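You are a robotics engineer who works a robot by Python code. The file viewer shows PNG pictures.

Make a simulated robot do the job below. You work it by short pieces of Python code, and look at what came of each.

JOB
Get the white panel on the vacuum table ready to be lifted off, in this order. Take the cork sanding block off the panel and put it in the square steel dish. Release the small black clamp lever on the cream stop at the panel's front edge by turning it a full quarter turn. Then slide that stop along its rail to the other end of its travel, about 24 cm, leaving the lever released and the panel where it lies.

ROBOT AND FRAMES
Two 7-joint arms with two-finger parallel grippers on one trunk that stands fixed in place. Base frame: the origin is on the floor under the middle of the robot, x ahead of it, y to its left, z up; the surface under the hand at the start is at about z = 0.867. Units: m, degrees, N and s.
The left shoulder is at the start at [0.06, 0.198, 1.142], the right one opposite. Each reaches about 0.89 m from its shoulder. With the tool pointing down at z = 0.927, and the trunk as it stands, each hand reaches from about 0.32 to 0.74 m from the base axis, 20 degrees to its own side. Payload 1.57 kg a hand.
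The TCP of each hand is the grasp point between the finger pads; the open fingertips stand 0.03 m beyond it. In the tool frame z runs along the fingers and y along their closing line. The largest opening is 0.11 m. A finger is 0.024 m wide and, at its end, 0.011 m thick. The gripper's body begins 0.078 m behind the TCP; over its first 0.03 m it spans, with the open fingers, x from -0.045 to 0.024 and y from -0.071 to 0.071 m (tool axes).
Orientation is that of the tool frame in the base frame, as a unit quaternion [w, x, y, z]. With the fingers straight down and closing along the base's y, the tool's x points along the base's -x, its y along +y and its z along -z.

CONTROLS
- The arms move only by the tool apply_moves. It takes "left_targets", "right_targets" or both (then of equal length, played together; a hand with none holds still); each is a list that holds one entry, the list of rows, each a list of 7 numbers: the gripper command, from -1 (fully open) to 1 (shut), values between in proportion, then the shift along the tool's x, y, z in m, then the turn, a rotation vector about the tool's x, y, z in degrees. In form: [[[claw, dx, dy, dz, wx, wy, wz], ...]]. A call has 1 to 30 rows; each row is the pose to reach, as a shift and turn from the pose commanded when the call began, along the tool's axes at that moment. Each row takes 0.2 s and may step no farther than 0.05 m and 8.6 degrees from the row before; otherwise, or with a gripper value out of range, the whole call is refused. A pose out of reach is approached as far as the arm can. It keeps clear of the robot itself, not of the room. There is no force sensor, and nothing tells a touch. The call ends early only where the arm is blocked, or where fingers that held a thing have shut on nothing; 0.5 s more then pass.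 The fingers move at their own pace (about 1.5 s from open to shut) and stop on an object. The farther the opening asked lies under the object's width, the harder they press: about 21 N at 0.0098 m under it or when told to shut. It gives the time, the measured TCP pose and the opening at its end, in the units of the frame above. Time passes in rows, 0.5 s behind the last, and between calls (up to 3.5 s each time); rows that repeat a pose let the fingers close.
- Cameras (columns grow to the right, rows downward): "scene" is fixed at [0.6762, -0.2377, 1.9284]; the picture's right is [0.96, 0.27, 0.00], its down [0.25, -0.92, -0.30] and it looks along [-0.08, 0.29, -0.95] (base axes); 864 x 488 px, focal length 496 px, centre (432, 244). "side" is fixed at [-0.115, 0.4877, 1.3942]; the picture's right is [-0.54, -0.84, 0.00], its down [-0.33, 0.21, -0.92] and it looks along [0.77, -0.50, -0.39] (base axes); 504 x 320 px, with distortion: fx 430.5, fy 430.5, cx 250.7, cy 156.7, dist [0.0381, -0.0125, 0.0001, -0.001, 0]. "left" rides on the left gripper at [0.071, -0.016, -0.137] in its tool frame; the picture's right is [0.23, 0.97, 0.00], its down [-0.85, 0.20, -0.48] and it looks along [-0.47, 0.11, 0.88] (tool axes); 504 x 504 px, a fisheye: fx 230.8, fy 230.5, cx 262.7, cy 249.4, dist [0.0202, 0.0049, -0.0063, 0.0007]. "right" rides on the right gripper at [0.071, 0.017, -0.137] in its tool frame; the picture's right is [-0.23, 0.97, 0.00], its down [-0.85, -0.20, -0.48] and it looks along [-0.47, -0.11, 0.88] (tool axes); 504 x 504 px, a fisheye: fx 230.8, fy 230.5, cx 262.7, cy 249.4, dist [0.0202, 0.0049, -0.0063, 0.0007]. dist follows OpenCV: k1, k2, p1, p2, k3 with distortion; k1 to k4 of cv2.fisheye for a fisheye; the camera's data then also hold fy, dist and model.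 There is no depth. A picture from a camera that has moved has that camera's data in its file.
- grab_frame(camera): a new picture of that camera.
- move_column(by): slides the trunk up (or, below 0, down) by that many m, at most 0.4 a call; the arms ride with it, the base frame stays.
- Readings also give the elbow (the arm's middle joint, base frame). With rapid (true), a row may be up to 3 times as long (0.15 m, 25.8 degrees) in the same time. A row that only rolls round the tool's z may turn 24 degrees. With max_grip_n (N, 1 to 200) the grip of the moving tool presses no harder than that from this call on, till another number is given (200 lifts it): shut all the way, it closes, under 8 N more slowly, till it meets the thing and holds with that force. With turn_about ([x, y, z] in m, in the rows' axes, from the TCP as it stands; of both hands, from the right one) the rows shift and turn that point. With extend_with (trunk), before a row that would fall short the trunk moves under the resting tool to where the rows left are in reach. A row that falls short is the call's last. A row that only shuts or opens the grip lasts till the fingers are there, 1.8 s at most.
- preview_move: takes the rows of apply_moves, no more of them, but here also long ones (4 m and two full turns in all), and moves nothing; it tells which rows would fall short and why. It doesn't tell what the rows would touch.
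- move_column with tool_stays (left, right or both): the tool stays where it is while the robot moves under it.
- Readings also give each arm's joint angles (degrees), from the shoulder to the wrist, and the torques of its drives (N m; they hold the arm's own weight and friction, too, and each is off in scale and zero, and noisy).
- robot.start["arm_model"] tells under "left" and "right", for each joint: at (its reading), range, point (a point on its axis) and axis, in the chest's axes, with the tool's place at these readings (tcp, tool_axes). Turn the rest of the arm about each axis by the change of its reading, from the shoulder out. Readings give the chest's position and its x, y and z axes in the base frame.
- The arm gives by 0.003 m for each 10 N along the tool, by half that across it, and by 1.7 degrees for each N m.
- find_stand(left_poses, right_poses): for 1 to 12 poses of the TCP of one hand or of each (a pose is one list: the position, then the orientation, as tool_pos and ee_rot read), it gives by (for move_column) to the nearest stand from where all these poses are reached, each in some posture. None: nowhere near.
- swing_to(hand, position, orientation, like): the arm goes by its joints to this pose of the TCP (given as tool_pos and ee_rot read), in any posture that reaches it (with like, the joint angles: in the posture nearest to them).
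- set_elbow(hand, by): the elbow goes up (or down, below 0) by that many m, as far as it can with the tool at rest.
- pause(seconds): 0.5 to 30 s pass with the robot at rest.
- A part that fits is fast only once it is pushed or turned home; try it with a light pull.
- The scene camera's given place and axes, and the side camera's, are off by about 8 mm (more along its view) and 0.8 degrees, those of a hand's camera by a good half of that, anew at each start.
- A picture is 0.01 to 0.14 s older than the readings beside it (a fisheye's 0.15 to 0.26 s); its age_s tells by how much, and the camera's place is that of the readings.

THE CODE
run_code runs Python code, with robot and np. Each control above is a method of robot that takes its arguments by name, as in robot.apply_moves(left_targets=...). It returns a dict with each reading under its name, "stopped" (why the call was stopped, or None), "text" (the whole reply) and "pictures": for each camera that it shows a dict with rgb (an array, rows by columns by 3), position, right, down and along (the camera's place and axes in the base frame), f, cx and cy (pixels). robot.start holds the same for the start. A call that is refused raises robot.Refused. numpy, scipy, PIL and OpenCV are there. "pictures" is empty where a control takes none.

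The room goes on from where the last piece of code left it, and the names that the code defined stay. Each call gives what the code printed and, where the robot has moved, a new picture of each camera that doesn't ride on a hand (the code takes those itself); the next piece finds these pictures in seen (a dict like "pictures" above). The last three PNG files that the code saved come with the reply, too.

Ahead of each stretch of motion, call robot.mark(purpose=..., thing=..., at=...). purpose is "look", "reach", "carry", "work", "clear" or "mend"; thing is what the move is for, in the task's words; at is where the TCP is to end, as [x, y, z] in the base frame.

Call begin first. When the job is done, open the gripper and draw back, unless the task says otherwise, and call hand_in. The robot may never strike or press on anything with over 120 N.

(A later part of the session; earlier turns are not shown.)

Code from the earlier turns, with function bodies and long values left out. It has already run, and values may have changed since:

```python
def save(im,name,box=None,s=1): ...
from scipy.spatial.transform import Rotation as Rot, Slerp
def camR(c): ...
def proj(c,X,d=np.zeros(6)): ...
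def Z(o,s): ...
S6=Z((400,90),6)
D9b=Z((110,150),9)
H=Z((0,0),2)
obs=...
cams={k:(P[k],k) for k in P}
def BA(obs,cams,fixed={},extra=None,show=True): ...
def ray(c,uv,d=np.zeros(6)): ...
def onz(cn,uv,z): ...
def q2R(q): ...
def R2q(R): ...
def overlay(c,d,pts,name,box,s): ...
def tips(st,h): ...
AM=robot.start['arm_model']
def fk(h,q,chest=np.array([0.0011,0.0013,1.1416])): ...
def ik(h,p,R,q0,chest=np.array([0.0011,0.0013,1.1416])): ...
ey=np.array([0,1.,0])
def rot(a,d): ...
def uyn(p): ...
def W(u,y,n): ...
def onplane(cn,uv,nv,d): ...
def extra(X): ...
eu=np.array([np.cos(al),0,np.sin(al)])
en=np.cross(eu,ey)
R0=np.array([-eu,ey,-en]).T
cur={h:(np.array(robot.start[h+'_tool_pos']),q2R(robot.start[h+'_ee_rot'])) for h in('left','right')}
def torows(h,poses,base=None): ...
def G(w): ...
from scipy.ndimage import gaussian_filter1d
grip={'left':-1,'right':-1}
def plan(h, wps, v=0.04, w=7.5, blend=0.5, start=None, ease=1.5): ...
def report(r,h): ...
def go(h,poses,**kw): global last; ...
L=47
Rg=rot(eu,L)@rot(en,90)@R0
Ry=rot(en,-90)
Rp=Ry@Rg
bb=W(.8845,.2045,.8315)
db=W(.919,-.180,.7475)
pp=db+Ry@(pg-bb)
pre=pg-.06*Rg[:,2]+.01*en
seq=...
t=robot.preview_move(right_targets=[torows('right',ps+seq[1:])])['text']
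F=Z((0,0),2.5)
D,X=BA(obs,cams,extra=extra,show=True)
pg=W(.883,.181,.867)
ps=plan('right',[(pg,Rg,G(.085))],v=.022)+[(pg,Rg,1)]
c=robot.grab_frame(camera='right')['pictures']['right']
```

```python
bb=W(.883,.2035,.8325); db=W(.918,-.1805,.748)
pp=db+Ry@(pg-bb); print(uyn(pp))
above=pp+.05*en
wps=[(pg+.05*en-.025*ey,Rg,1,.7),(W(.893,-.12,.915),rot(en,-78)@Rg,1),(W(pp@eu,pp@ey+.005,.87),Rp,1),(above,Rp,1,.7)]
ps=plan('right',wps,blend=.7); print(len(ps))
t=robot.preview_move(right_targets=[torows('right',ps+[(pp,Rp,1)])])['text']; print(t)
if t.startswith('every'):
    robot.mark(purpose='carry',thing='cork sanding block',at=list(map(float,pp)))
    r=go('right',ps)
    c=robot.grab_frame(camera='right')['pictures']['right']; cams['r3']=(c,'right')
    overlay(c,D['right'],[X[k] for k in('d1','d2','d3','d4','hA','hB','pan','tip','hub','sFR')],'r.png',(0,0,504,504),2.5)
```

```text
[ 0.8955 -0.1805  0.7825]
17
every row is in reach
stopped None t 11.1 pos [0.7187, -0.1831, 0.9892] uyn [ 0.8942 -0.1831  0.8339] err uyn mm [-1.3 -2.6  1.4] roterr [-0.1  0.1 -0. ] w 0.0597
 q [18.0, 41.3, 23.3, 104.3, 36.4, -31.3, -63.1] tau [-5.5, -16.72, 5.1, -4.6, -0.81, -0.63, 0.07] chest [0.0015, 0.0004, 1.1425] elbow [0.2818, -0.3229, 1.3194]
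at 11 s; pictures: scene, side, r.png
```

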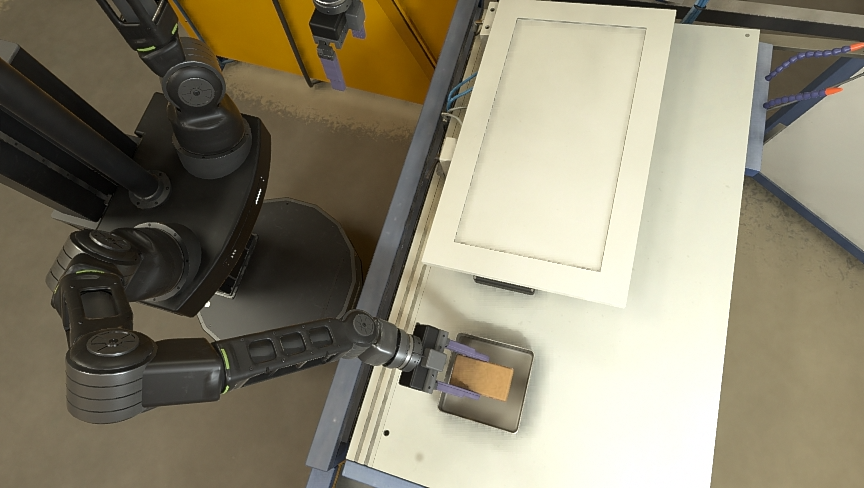

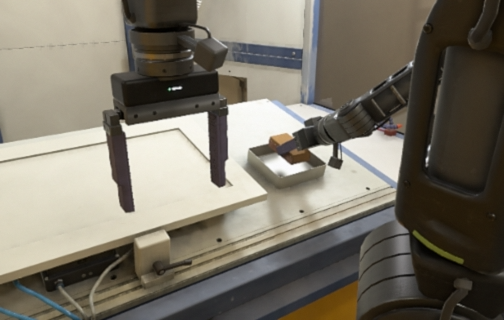

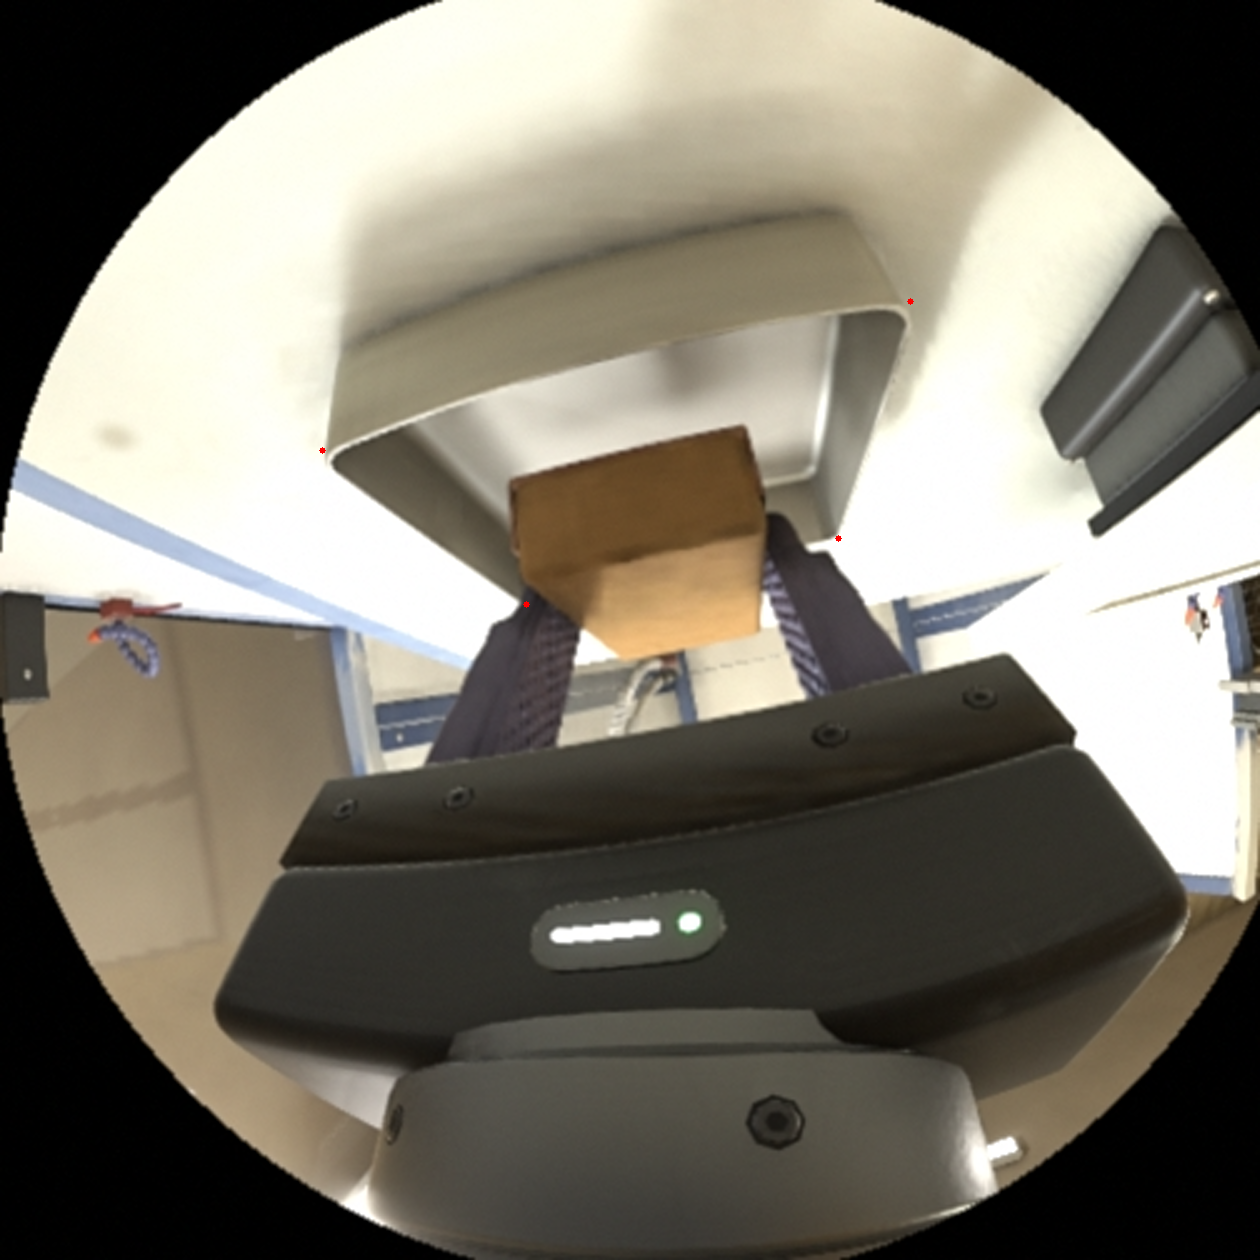

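```python
print(uyn(onplane('r3',F(790,484),eu,.994)), uyn(onplane('r3',F(600,252),eu,.8455)))
pp=W(.8965,-.180,.782)
robot.mark(purpose='carry',thing='cork sanding block',at=list(map(float,pp)))
ps=[(pp+d*en,Rp,1) for d in(.038,.022,.010,.003,0)]
r=go('right',ps)
c=robot.grab_frame(camera='right')['pictures']['right']; cams['r4']=(c,'right')
overlay(c,D['right'],[X[k] for k in('d1','d2','d3','d4')],'r.png',(0,0,504,504),2.5)
```

```text
[ 0.994      -0.11969986  0.7520406 ] [ 0.8455     -0.17532727  0.74307487]
stopped None t 12.3 pos [0.7282, -0.1826, 0.9405] uyn [ 0.8943 -0.1826  0.7843] err uyn mm [-2.2 -2.6  2.3] roterr [-0.  -0.2 -0.3] w 0.0597
 q [19.8, 49.2, 23.3, 100.7, 28.2, -33.9, -58.8] tau [-5.26, -15.67, 4.34, -3.54, -0.42, -0.61, -0.04] chest [0.0016, 0.0003, 1.1424] elbow [0.304, -0.3264, 1.2842]
at 12 s; pictures: scene, side, r.png
```

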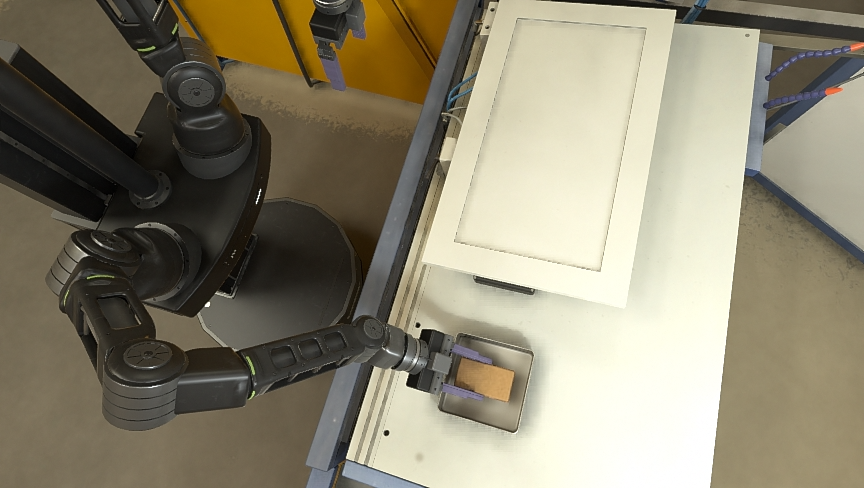

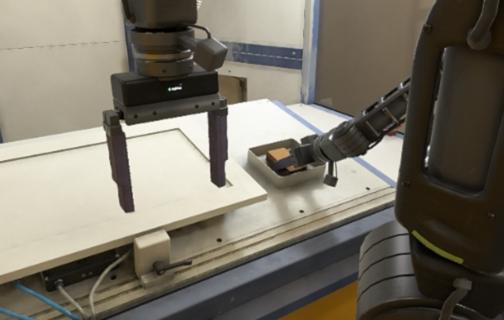

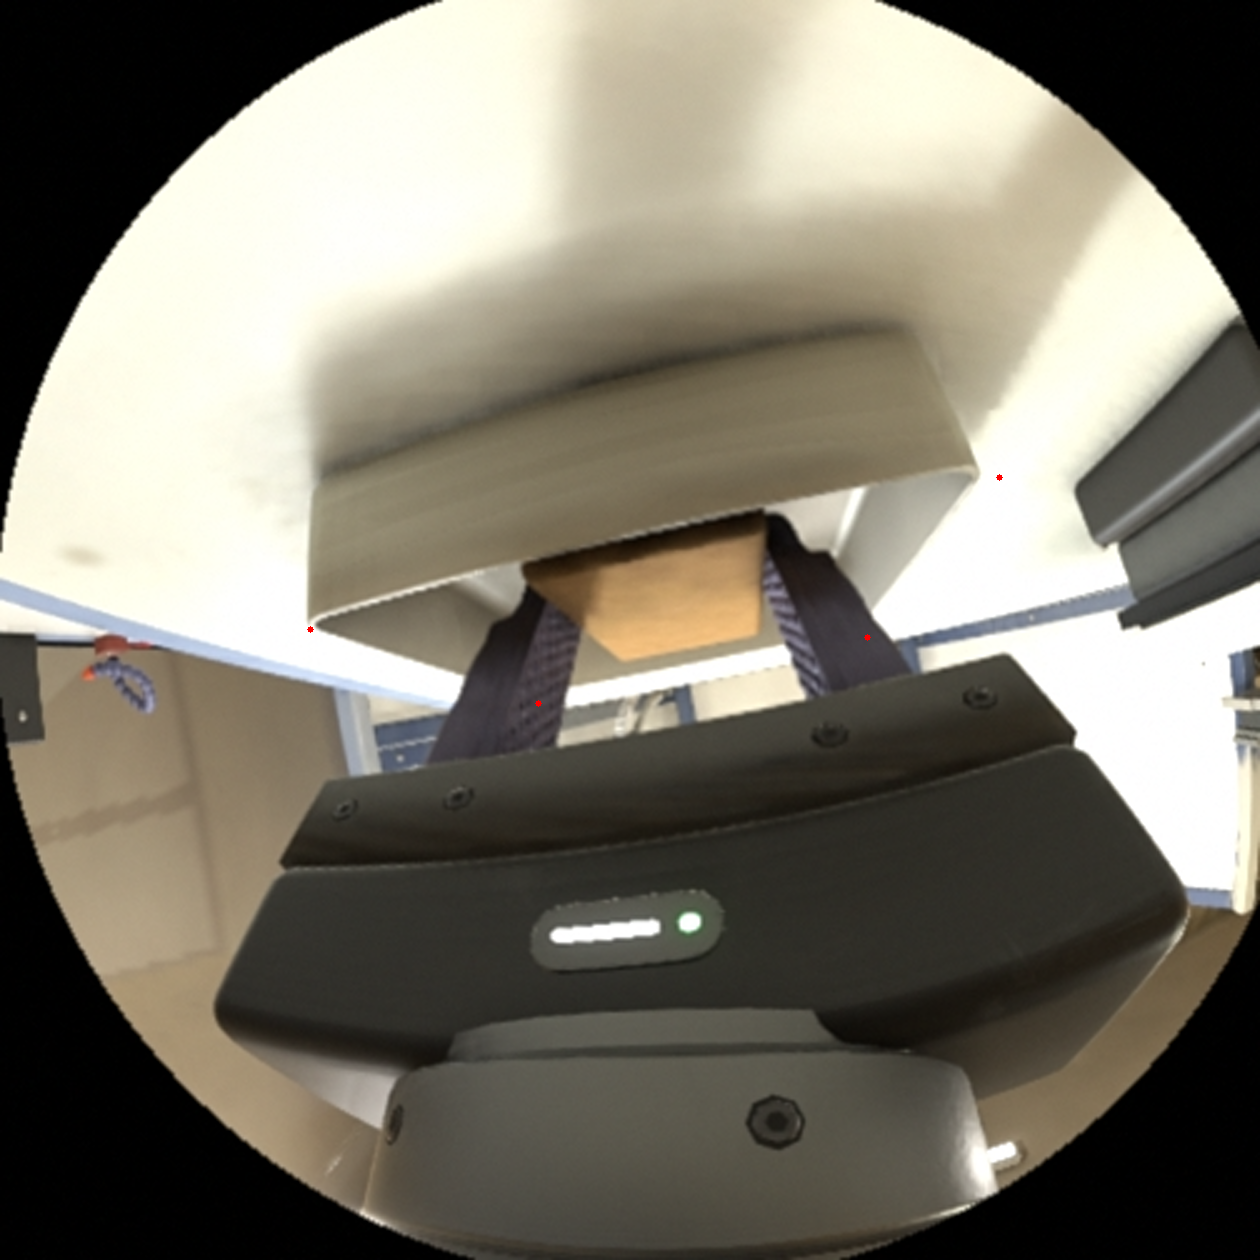

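```python
back=pp+.15*en-.12*eu-.02*ey
robot.mark(purpose='clear',thing='cork sanding block',at=list(map(float,back)))
g=G(.085)
ps=[(pp,Rp,g)]+plan('right',[(pp+.05*en-.025*eu,Rp,g,.7),(back,Rp,-1)],start=(pp,Rp,g))
r=go('right',ps)
c=robot.grab_frame(camera='right')['pictures']['right']; cams['r5']=(c,'right')
overlay(c,D['right'],[X[k] for k in('d1','d2','d3','d4','hA','hB','pan','tip','hub','sFR')],'r.png',(0,0,504,504),2.5)
save(seen['scene']['rgb'],'s.png',(370,250,560,450),5)
```

```text
stopped None t 15.0 pos [0.5801, -0.2023, 1.0642] uyn [ 0.7725 -0.2023  0.934 ] err uyn mm [-4.  -2.3  2. ] roterr [-0.1 -0.2 -0. ] w 0.1099
 q [26.1, 10.8, 30.0, 134.3, 35.4, -29.0, -52.1] tau [-3.61, -9.87, 3.09, -5.0, -0.42, -0.65, -0.06] chest [0.0022, 0.0002, 1.1408] elbow [0.1472, -0.3208, 1.4147]
at 15 s; pictures: scene, side, r.png, s.png
```

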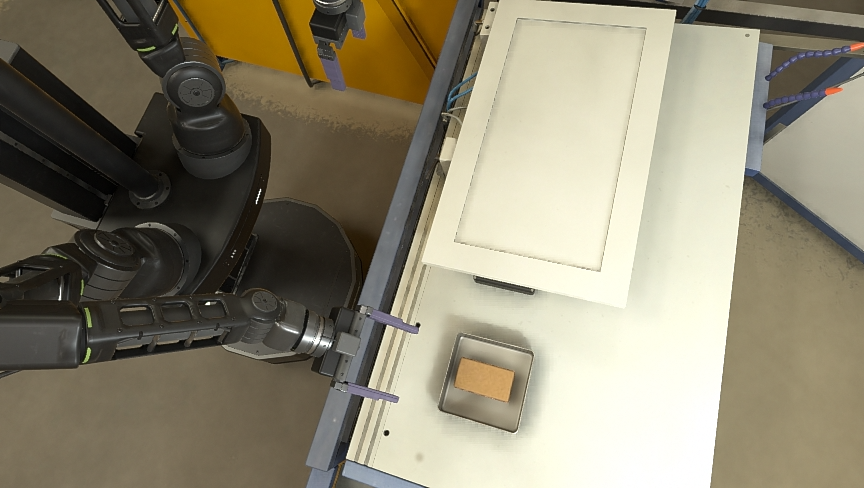

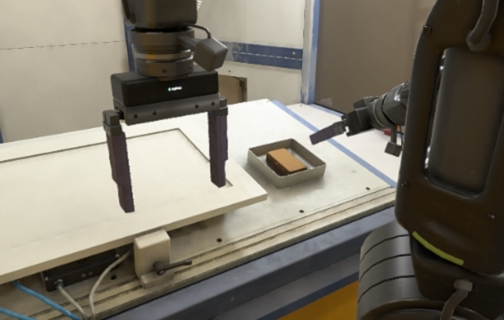

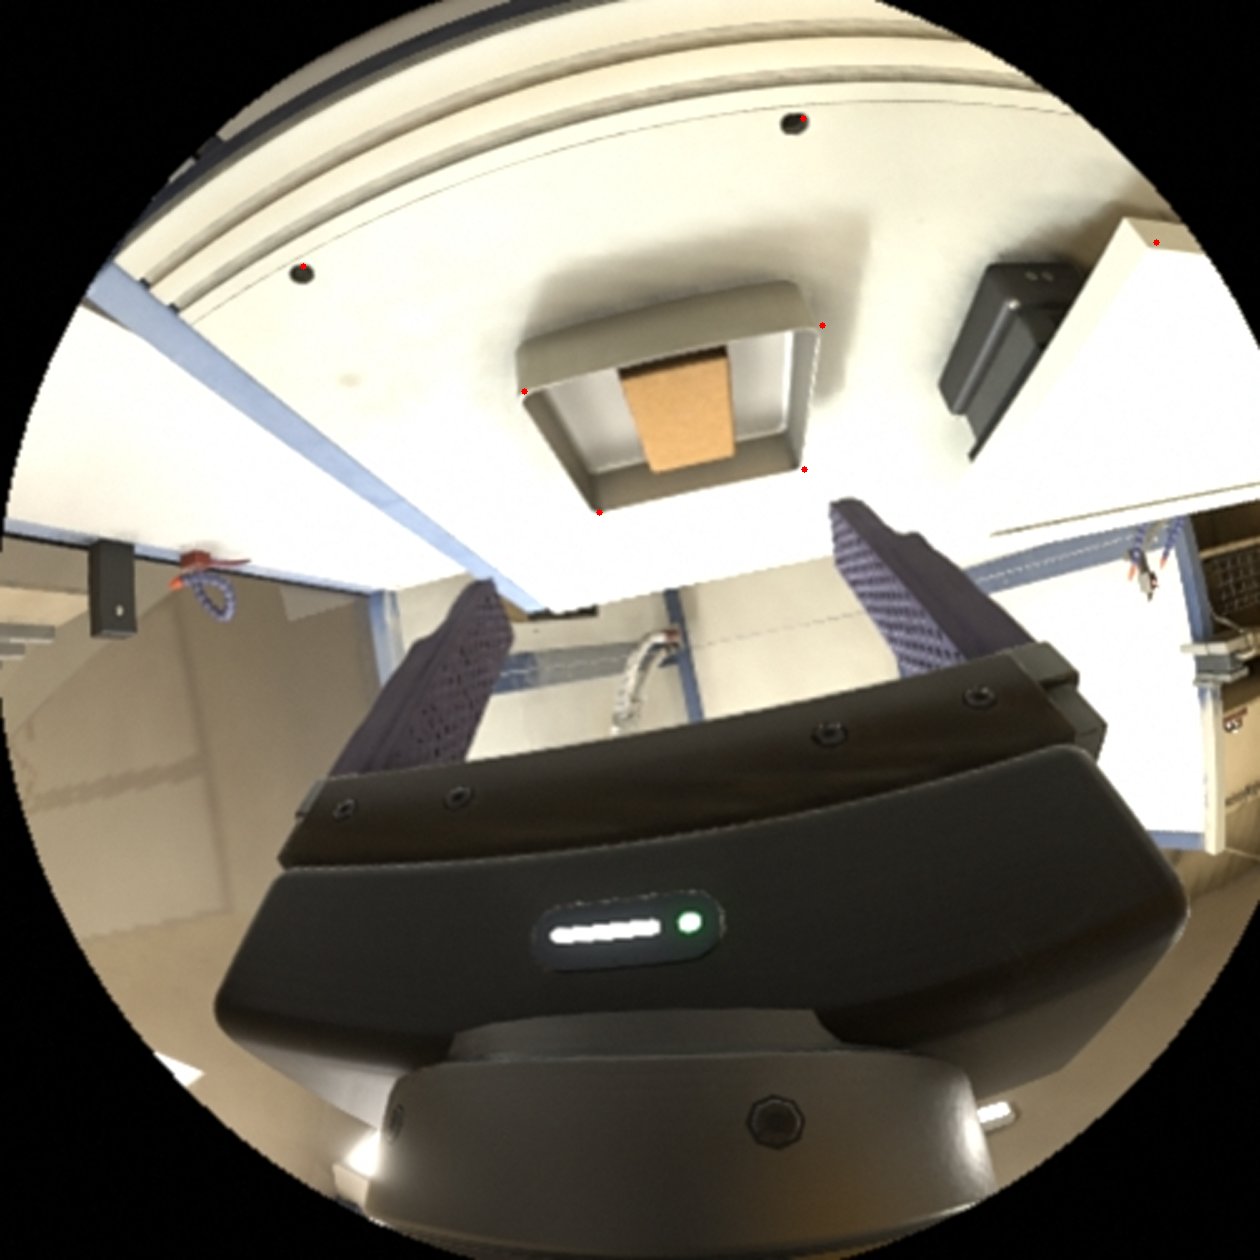

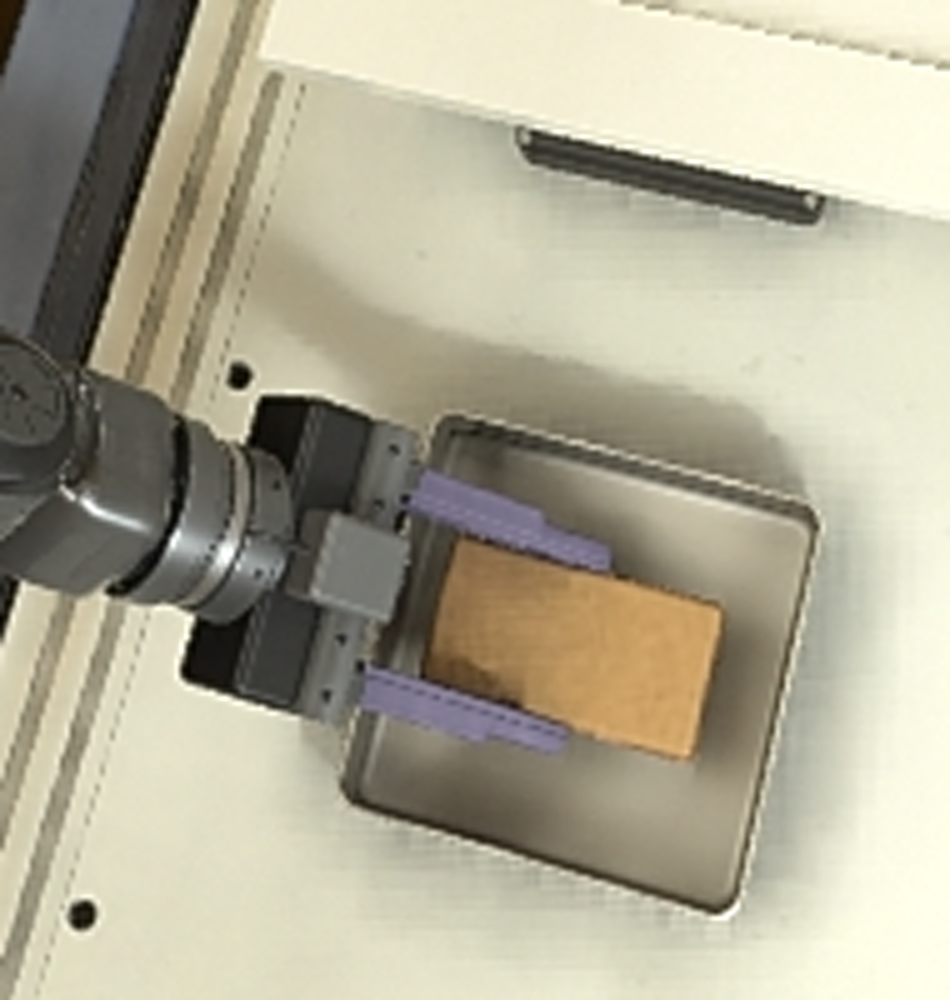

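```python
obs['hA']['r5']=F(794,123);obs['hB']['r5']=F(301,274);obs['pan']['r5']=F(1146,251)
D,X=BA(obs,cams,extra=extra,show=False)
for n in ('sFL','sFR','sBL','sBR','tip','hub','pan','hA','hB','hD'): print(n,uyn(X[n]).round(4))
print(last['left_tool_pos'],last['left_ee_rot'])
def leverR(cd,ct,ca):
    d=-ey; w=cd*d+ct*en-ca*eu; w/=np.linalg.norm(w)
    x=-(d-(d@w)*w); x/=np.linalg.norm(x); z=-w
    return np.array([x,np.cross(z,x),z]).T
hub=W(.6875,.275,.781)
for cs in[(.5,.64,.58),(.58,.62,.53)]:
    Rl=leverR(*cs); gp=W(.685,.226,.783); pl=gp-.021*Rl[:,2]
    def turn(th): 
        Q=rot(-eu,th); return hub+Q@(pl-hub),Q@Rl
    Rs=rot(ey,-20)@R0; pst=W(.722,.275,.806)-.02*Rs[:,2]
    seq=[(pl-.05*Rl[:,2],Rl,0),(pl,Rl,0)]+[turn(t)+(1,) for t in(15,30,45,60,75,92)]
    seq+=[(seq[-1][0]+.04*en,seq[-1][1],0),(pst+.05*en,Rs,0),(pst,Rs,0),(pst-.25*ey,Rs,0)]
    print(cs,robot.preview_move(left_targets=[torows('left',seq)])['text'])
    q=AM['left']['at']
    for p,R,g in seq:
        q,e=ik('left',p,R,q); print(q.round(0),round(e,1),fk('left',q)[2][5].round(3))
```

```text
sFL [0.713  0.3038 0.8301]
sFR [0.7133 0.2452 0.8298]
sBL [0.7406 0.3044 0.831 ]
sBR [0.7417 0.246  0.8307]
tip [0.6831 0.2144 0.784 ]
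hub [0.6875 0.2732 0.7814]
pan [0.744  0.0056 0.8386]
hA [ 0.7478 -0.1109  0.7449]
hB [ 0.7479 -0.3374  0.7451]
hD [0.7469 0.3446 0.7451]
[0.3473, 0.3053, 1.1746] [-0.001, 0.0, 1.0, 0.0]
(0.5, 0.64, 0.58) every row is in reach
[  -3.   41.   17.  140. -119.   81.   47.] 0.0 [0.305 0.069 1.062]
[  -0.   45.   12.  134. -127.   77.   46.] 0.0 [0.34  0.094 1.036]
[   8.   32.   14.  141. -135.   60.   52.] 0.0 [0.332 0.144 1.077]
[  19.   21.   15.  144. -149.   41.   62.] 0.0 [0.327 0.204 1.103]
[  62.   21.   48.  143. -164.   25.   67.] 0.0 [0.325 0.268 1.113]
[  91.   34.   69.  138. -164.    9.   57.] 0.0 [0.327 0.333 1.106]
[  98.   44.   70.  130. -164.   -8.   55.] 0.0 [0.331 0.394 1.083]
[  99.   54.   66.  119. -163.  -27.   55.] 0.0 [0.339 0.453 1.04 ]
[ 103.   49.   72.  122. -160.  -29.   58.] 0.0 [0.332 0.453 1.079]
[ 75.  33.  78. 125. -87.  43.  53.] 0.0 [0.41  0.275 1.203]
[ 69.  41.  69. 124. -99.  43.  59.] 0.0 [0.42  0.275 1.154]
[  25.   58.   60.  117. -107.   68.   89.] 0.0 [0.42  0.025 1.154]
(0.58, 0.62, 0.53) every row is in reach
[ -11.   44.   12.  134. -111.   81.   45.] 0.0 [0.323 0.044 1.059]
[  -7.   47.    8.  130. -118.   77.   44.] 0.0 [0.355 0.073 1.033]
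[  -0.   33.   10.  137. -124.   61.   48.] 0.0 [0.346 0.123 1.079]
[   9.   22.   10.  141. -135.   42.   55.] 0.0 [0.34  0.183 1.111]
[  26.   14.   16.  141. -159.   22.   73.] 0.0 [0.337 0.249 1.126]
[  81.   24.   62.  137. -164.    9.   66.] 0.0 [0.337 0.317 1.124]
[  94.   36.   68.  130. -164.   -8.   61.] 0.0 [0.341 0.383 1.104]
[  96.   48.   65.  119. -163.  -26.   59.] 0.0 [0.349 0.448 1.063]
[ 101.   42.   71.  122. -160.  -29.   62.] 0.0 [0.341 0.448 1.102]
[ 74.  32.  76. 125. -86.  42.  52.] 0.0 [0.41  0.275 1.203]
[ 68.  39.  68. 124. -98.  42.  59.] 0.0 [0.42  0.275 1.154]
[  25.   57.   59.  117. -107.   67.   90.] 0.0 [0.42  0.025 1.154]
at 15 s; pictures: scene, side
```

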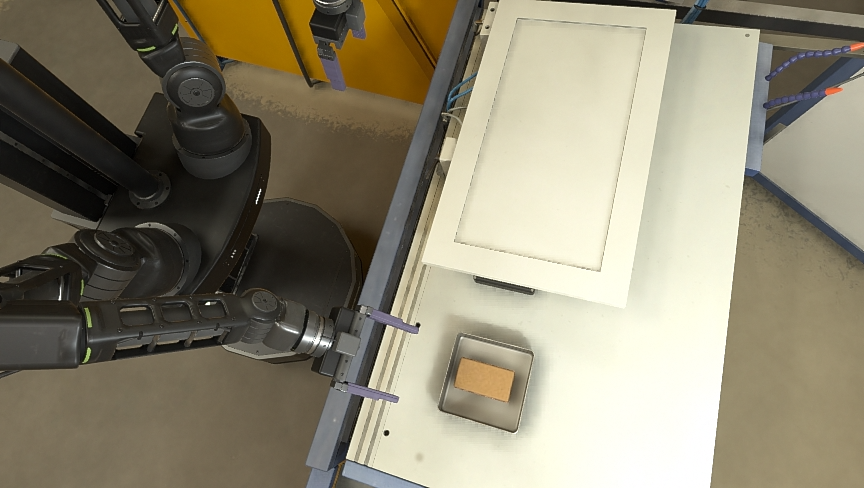

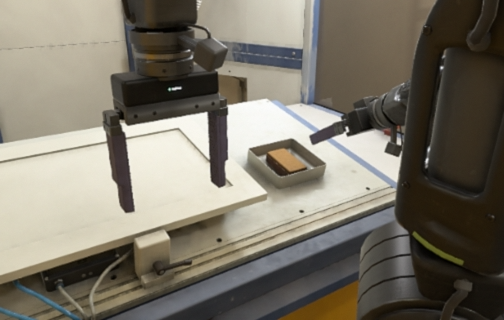

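```python
for cs in[(.5,.86,0.),(.5,.84,.2),(.48,.8,.35),(.42,.78,.46)]:
    Rl=leverR(*cs); gp=W(.685,.226,.783); pl=gp-.018*Rl[:,2]
    Rs=rot(ey,-15)@R0; pst=W(.722,.275,.806)-.02*Rs[:,2]
    seq=[(pl-.05*Rl[:,2],Rl,0),(pl,Rl,0)]+[turn(t)+(1,) for t in(15,30,45,60,75,92)]
    seq+=[(seq[-1][0]+.04*en,seq[-1][1],0),(pst+.05*en,Rs,0),(pst,Rs,0),(pst-.25*ey,Rs,0)]
    print(cs,robot.preview_move(left_targets=[torows('left',seq)])['text'])
    q=AM['left']['at']
    for p,R,g in plan('left',seq[:1]): q,e=ik('left',p,R,q)
    for p,R,g in seq:
        q,e=ik('left',p,R,q); print(q.round(0),round(e,1),fk('left',q)[2][5].round(3),fk('left',q)[2][3].round(3))
```

```text
(0.5, 0.86, 0.0) every row is in reach
[ 12.  42.  36. 109. -78.  79. -21.] 0.0 [0.472 0.07  1.163] [0.287 0.297 1.33 ]
[ 15.  45.  32. 109. -84.  75. -20.] 0.0 [0.48  0.095 1.121] [0.298 0.306 1.31 ]
[ 27.  37.  39. 113. -76.  61. -31.] 0.0 [0.473 0.16  1.159] [0.254 0.347 1.333]
[ 43.  32.  48. 114. -63.  50. -48.] 0.0 [0.469 0.233 1.179] [0.213 0.385 1.337]
[ 62.  37.  61. 111. -50.  48. -69.] 0.0 [0.468 0.308 1.18 ] [0.182 0.43  1.31 ]
[ 73.  47.  70. 104. -40.  54. -85.] 0.0 [0.472 0.382 1.162] [0.16  0.469 1.256]
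[ 77.  59.  73.  95. -32.  63. -98.] 0.0 [0.479 0.448 1.126] [0.152 0.49  1.196]
[  77.   71.   74.   81.  -25.   77. -108.] 0.0 [0.491 0.509 1.066] [0.16  0.492 1.13 ]
[  79.   67.   78.   84.  -23.   78. -105.] 0.0 [0.483 0.509 1.106] [0.149 0.496 1.152]
[ 58.  21.  57. 120. -66.  35.  40.] 0.0 [0.43  0.275 1.214] [0.153 0.383 1.374]
[ 53.  29.  50. 119. -79.  34.  49.] 0.0 [0.44  0.275 1.165] [0.183 0.398 1.346]
[ 14.  47.  46. 112. -91.  56.  85.] 0.0 [0.44  0.025 1.165] [0.302 0.297 1.31 ]
(0.5, 0.84, 0.2) every row is in reach
[ 13.  38.  36. 122. -91.  74.  -2.] 0.0 [0.412 0.07  1.144] [0.271 0.302 1.344]
[ 16.  43.  32. 120. -98.  71.  -1.] 0.0 [0.43  0.095 1.105] [0.287 0.311 1.321]
[ 27.  32.  37. 124. -92.  52.  -9.] 0.0 [0.422 0.159 1.143] [0.235 0.346 1.352]
[ 43.  25.  43. 125. -78.  34. -26.] 0.0 [0.418 0.23  1.164] [0.188 0.371 1.366]
[ 69.  31.  64. 122. -59.  31. -53.] 0.0 [0.418 0.305 1.166] [0.151 0.428 1.33 ]
[ 84.  47.  76. 116. -48.  39. -73.] 0.0 [0.421 0.377 1.149] [0.119 0.482 1.254]
[ 88.  62.  80. 107. -39.  51. -87.] 0.0 [0.428 0.443 1.114] [0.103 0.504 1.178]
[ 88.  76.  81.  94. -30.  64. -98.] 0.0 [0.439 0.503 1.056] [0.106 0.504 1.106]
[ 90.  72.  85.  97. -28.  65. -95.] 0.0 [0.432 0.503 1.096] [0.096 0.507 1.127]
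[ 68.  30.  71. 120. -76.  44.  45.] 0.0 [0.43  0.275 1.214] [0.153 0.42  1.339]
[ 63.  37.  63. 119. -87.  43.  51.] 0.0 [0.44  0.275 1.165] [0.178 0.432 1.309]
[ 21.  54.  56. 112. -97.  64.  84.] 0.0 [0.44  0.025 1.165] [0.314 0.319 1.273]
(0.48, 0.8, 0.35) every row is in reach
[  15.   37.   36.  131. -103.   74.   14.] 0.0 [0.368 0.076 1.124] [0.266 0.307 1.347]
[  17.   42.   31.  127. -111.   71.   14.] 0.0 [0.393 0.1   1.088] [0.284 0.316 1.322]
[  28.   30.   35.  132. -109.   50.   12.] 0.0 [0.386 0.161 1.125] [0.228 0.347 1.357]
[  38.   20.   35.  133. -104.   26.    5.] 0.0 [0.382 0.229 1.145] [0.178 0.357 1.382]
[ 70.  25.  59. 130. -76.  16. -31.] 0.0 [0.381 0.301 1.148] [0.138 0.412 1.353]
[ 91.  49.  79. 124. -59.  29. -60.] 0.0 [0.384 0.371 1.132] [0.09  0.491 1.243]
[ 96.  68.  84. 115. -48.  42. -77.] 0.0 [0.391 0.434 1.099] [0.066 0.509 1.15 ]
[ 96.  82.  86. 102. -38.  56. -89.] 0.0 [0.401 0.492 1.044] [0.066 0.501 1.073]
[ 97.  79.  89. 105. -36.  57. -85.] 0.0 [0.394 0.492 1.083] [0.057 0.505 1.093]
[ 73.  44.  83. 120. -86.  57.  48.] 0.0 [0.43  0.275 1.214] [0.156 0.459 1.281]
[ 70.  49.  75. 119. -95.  55.  51.] 0.0 [0.44  0.275 1.165] [0.175 0.464 1.254]
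[  27.   63.   65.  112. -103.   73.   83.] 0.0 [0.44  0.025 1.165] [0.325 0.336 1.227]
(0.42, 0.78, 0.46) every row is in reach
[  19.   35.   37.  138. -114.   73.   24.] 0.0 [0.336 0.095 1.111] [0.257 0.32  1.348]
[  21.   41.   32.  133. -122.   70.   23.] 0.0 [0.366 0.116 1.077] [0.277 0.33  1.321]
[  32.   29.   35.  137. -125.   49.   26.] 0.0 [0.36  0.175 1.11 ] [0.219 0.356 1.357]
[  45.   20.   39.  138. -132.   25.   32.] 0.0 [0.356 0.24  1.127] [0.17  0.369 1.377]
[  69.   22.   53.  135. -139.    6.   33.] 0.0 [0.356 0.308 1.128] [0.134 0.404 1.363]
[  79.   27.   54.  128. -139.  -13.   31.] 0.0 [0.359 0.374 1.111] [0.118 0.432 1.338]
[  81.   35.   50.  119. -142.  -31.   33.] 0.0 [0.366 0.433 1.077] [0.117 0.458 1.303]
[  80.   46.   45.  106. -145.  -49.   38.] 0.0 [0.376 0.486 1.023] [0.125 0.484 1.247]
[  83.   39.   48.  110. -143.  -51.   39.] 0.0 [0.369 0.486 1.062] [0.112 0.472 1.28 ]
[ 64.  25.  65. 120. -71.  39.  43.] 0.0 [0.43  0.275 1.214] [0.153 0.4   1.359]
[ 58.  32.  57. 119. -83.  38.  51.] 0.0 [0.44  0.275 1.165] [0.181 0.415 1.329]
[ 18.  51.  51. 112. -94.  60.  85.] 0.0 [0.44  0.025 1.165] [0.308 0.308 1.292]
at 15 s; pictures: scene, side
```

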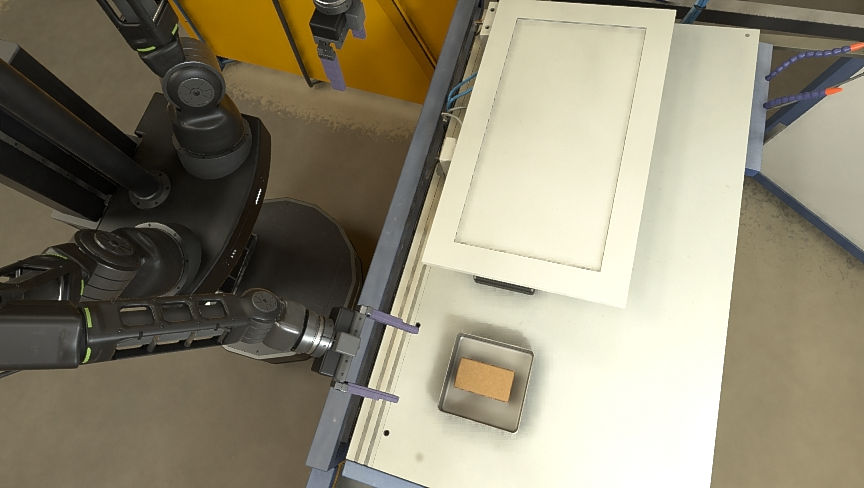

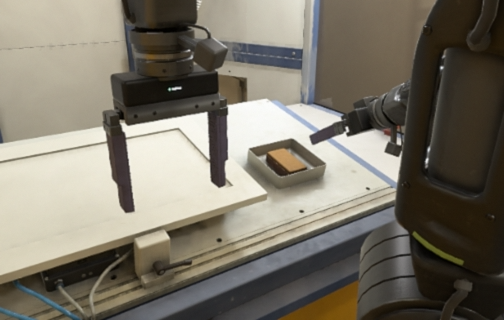

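```python
print(onz('scene',(230,62),0),onz('scene',(420,105),0))
print(onz('left',H(805,60),0),onz('left',H(725,385),0))
for uv in[(945,607),(937,680),(900,580),(990,620)]:
    p,v=ray(cams['left'][0],H(*uv),D['left']); print([ (p+v*(y-p[1])/v[1]).round(3) for y in(.55,.65,.8)])
c=cams['left'][0]
overlay(c,D['left'],[np.array(a) for a in[(.435,.5,1.06),(.435,.56,1.06),(.48,.53,1.06),(.3,.55,1.1)]],'l.png',(330,200,504,470),5)
```

```text
[-6.58743899e-01  9.34591870e-01 -2.22044605e-16] [0.25987621 0.94800884 0.        ]
[-0.68299575  0.93456705  0.        ] [0.43699764 0.95945532 0.        ]
[array([0.355, 0.55 , 1.182]), array([0.388, 0.65 , 1.131]), array([0.437, 0.8  , 1.055])]
[array([0.387, 0.55 , 1.208]), array([0.432, 0.65 , 1.167]), array([0.499, 0.8  , 1.106])]
[array([0.365, 0.55 , 1.142]), array([0.401, 0.65 , 1.077]), array([0.456, 0.8  , 0.978])]
[array([0.341, 0.55 , 1.211]), array([0.368, 0.65 , 1.172]), array([0.408, 0.8  , 1.112])]
at 15 s; pictures: l.png
```

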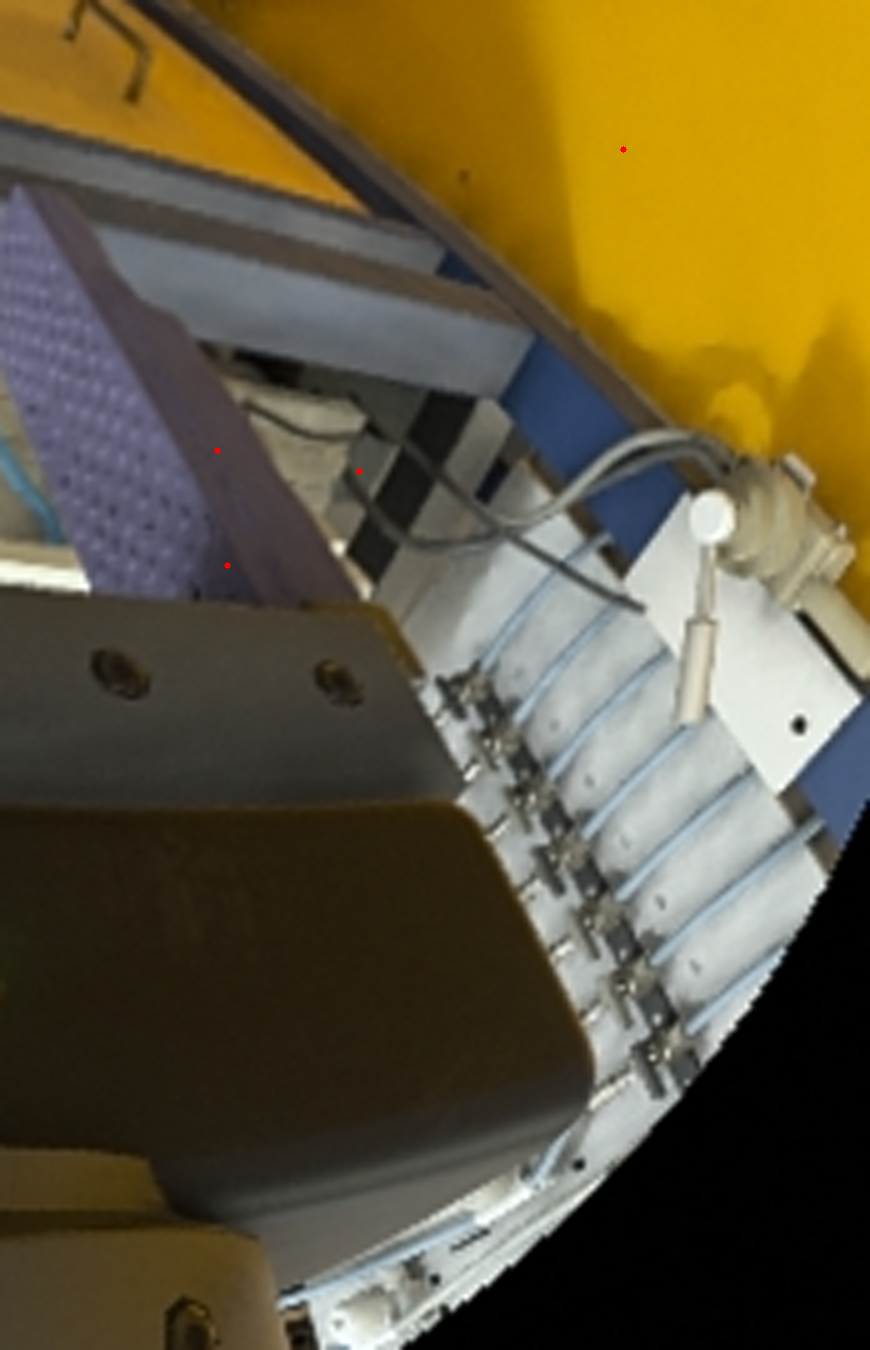

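```python
cur['left']=(np.array([.3472,.3062,1.1738]),q2R([-0.0005,0,1,0]))
def leverR(cd,ct,ca,sp=6):
    d=-ey*np.cos(np.radians(sp))-eu*np.sin(np.radians(sp)); w=-cd*ey+ct*en-ca*eu; w/=np.linalg.norm(w)
    x=-(d-(d@w)*w); x/=np.linalg.norm(x); z=-w
    return np.array([x,np.cross(z,x),z]).T
Rl=leverR(.52,.82,.24); gp=W(.685,.226,.783); pl=gp-.018*Rl[:,2]; print([uyn(Rl[:,i]).round(2) for i in range(3)])
g=G(.028)
ps=plan('left',[(pl-.10*Rl[:,2],Rl,g),(pl-.045*Rl[:,2],Rl,g,.7)],blend=.7); print(len(ps))
t=robot.preview_move(left_targets=[torows('left',ps+[(pl,Rl,g)]+[turn(t)+(1,) for t in range(8,97,8)])])['text']; print(t)
if t.startswith('every'):
    robot.mark(purpose='reach',thing='black clamp lever',at=list(map(float,pl)))
    r=go('left',ps,max_grip_n=200)
    c=robot.grab_frame(camera='left')['pictures']['left']; cams['l1']=(c,'left'); st1=last
    overlay(c,D['left'],[X[k] for k in('sFL','sFR','sBL','sBR','tip','hub')]+tips(last,'left'),'r.png',(0,0,504,504),2.5)
```

```text
[array([-0.03,  0.85,  0.53]), array([ 0.97, -0.1 ,  0.22]), array([ 0.24,  0.52, -0.82])]
17
every row is in reach
stopped None t 18.8 pos [0.4968, 0.1919, 0.9469] uyn [0.6683 0.1919 0.8347] err uyn mm [-1.5 -1.3  0.1] roterr [-0.   0.3 -0.1] w 0.0291
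 q [-1.5, 34.2, 19.6, 124.1, -89.0, 66.7, -3.5] tau [-4.16, -11.5, 3.87, -4.25, -0.68, 0.76, -0.02] chest [0.0027, -0.0001, 1.1405] elbow [0.26, 0.2642, 1.3705]
at 19 s; pictures: scene, side, r.png
```

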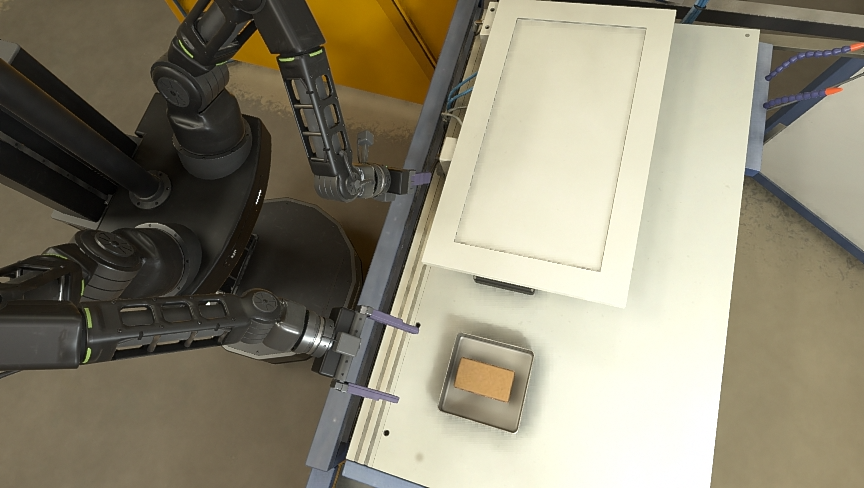

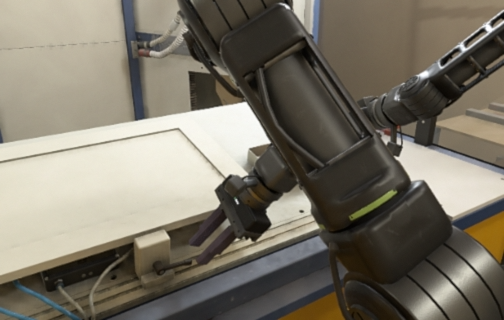

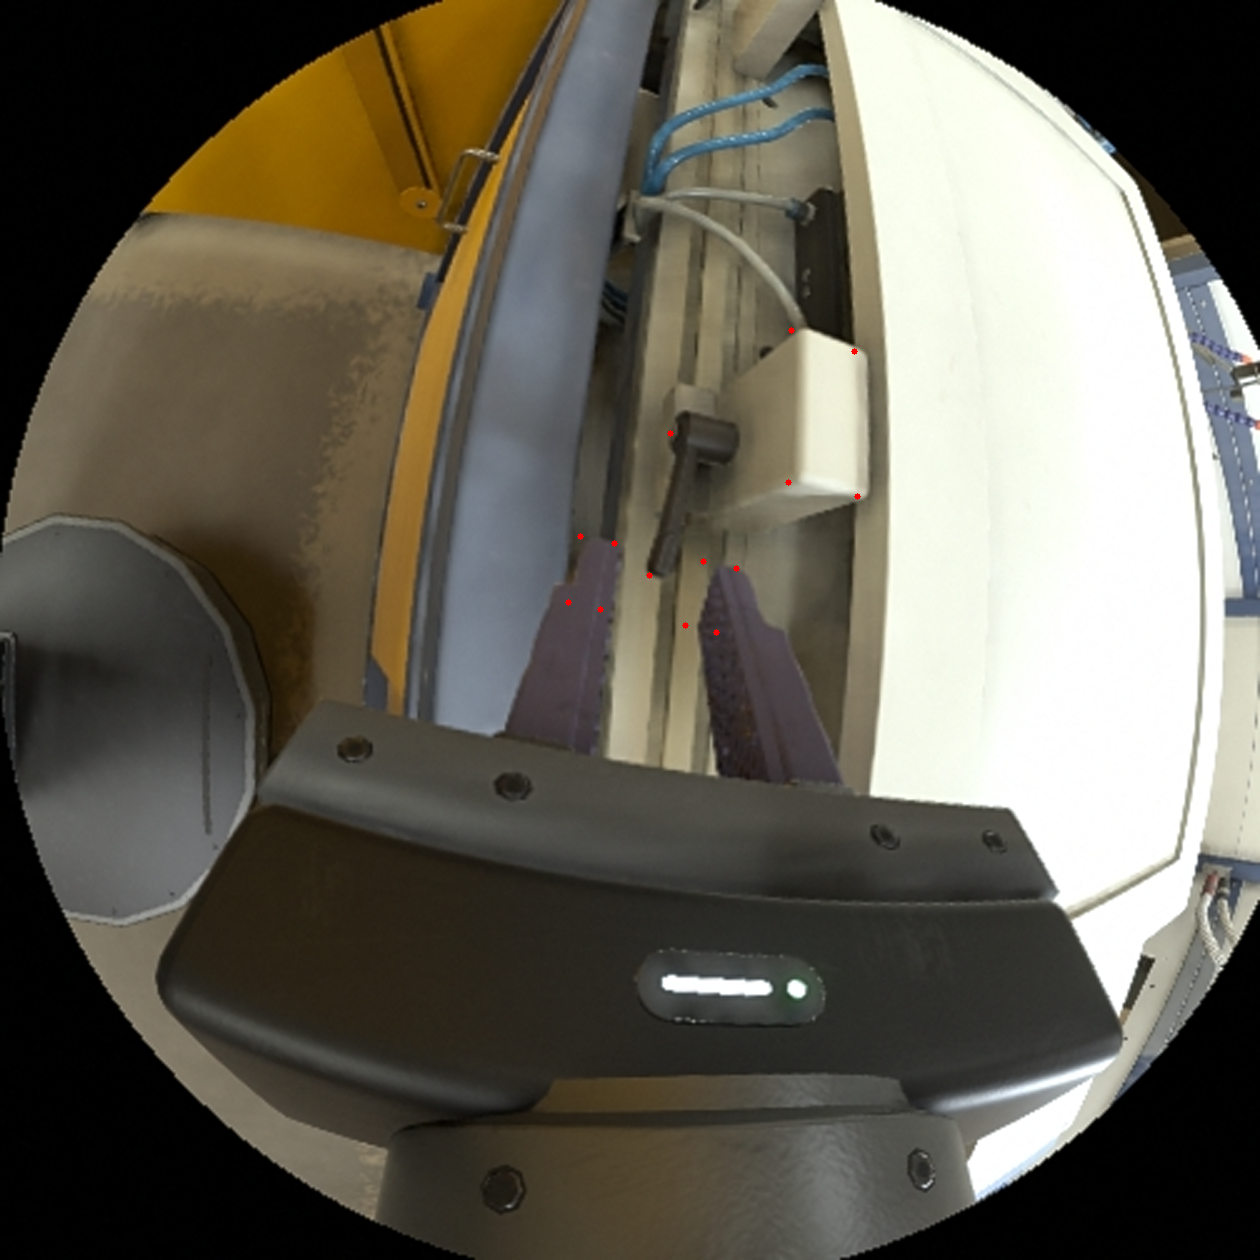

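```python
save(cams['l1'][0]['rgb'],'r.png',(210,120,360,270),9)
cams['side1']=(seen['side'],'side'); cams['scene1']=(seen['scene'],'scene')
overlay(seen['side'],D['side'],tips(st1,'left'),'s.png',(120,210,240,300),11)
overlay(seen['scene'],D['scene'],tips(st1,'left'),'l.png',(395,125,475,205),12)
```

```text
at 19 s; pictures: r.png, s.png, l.png
```

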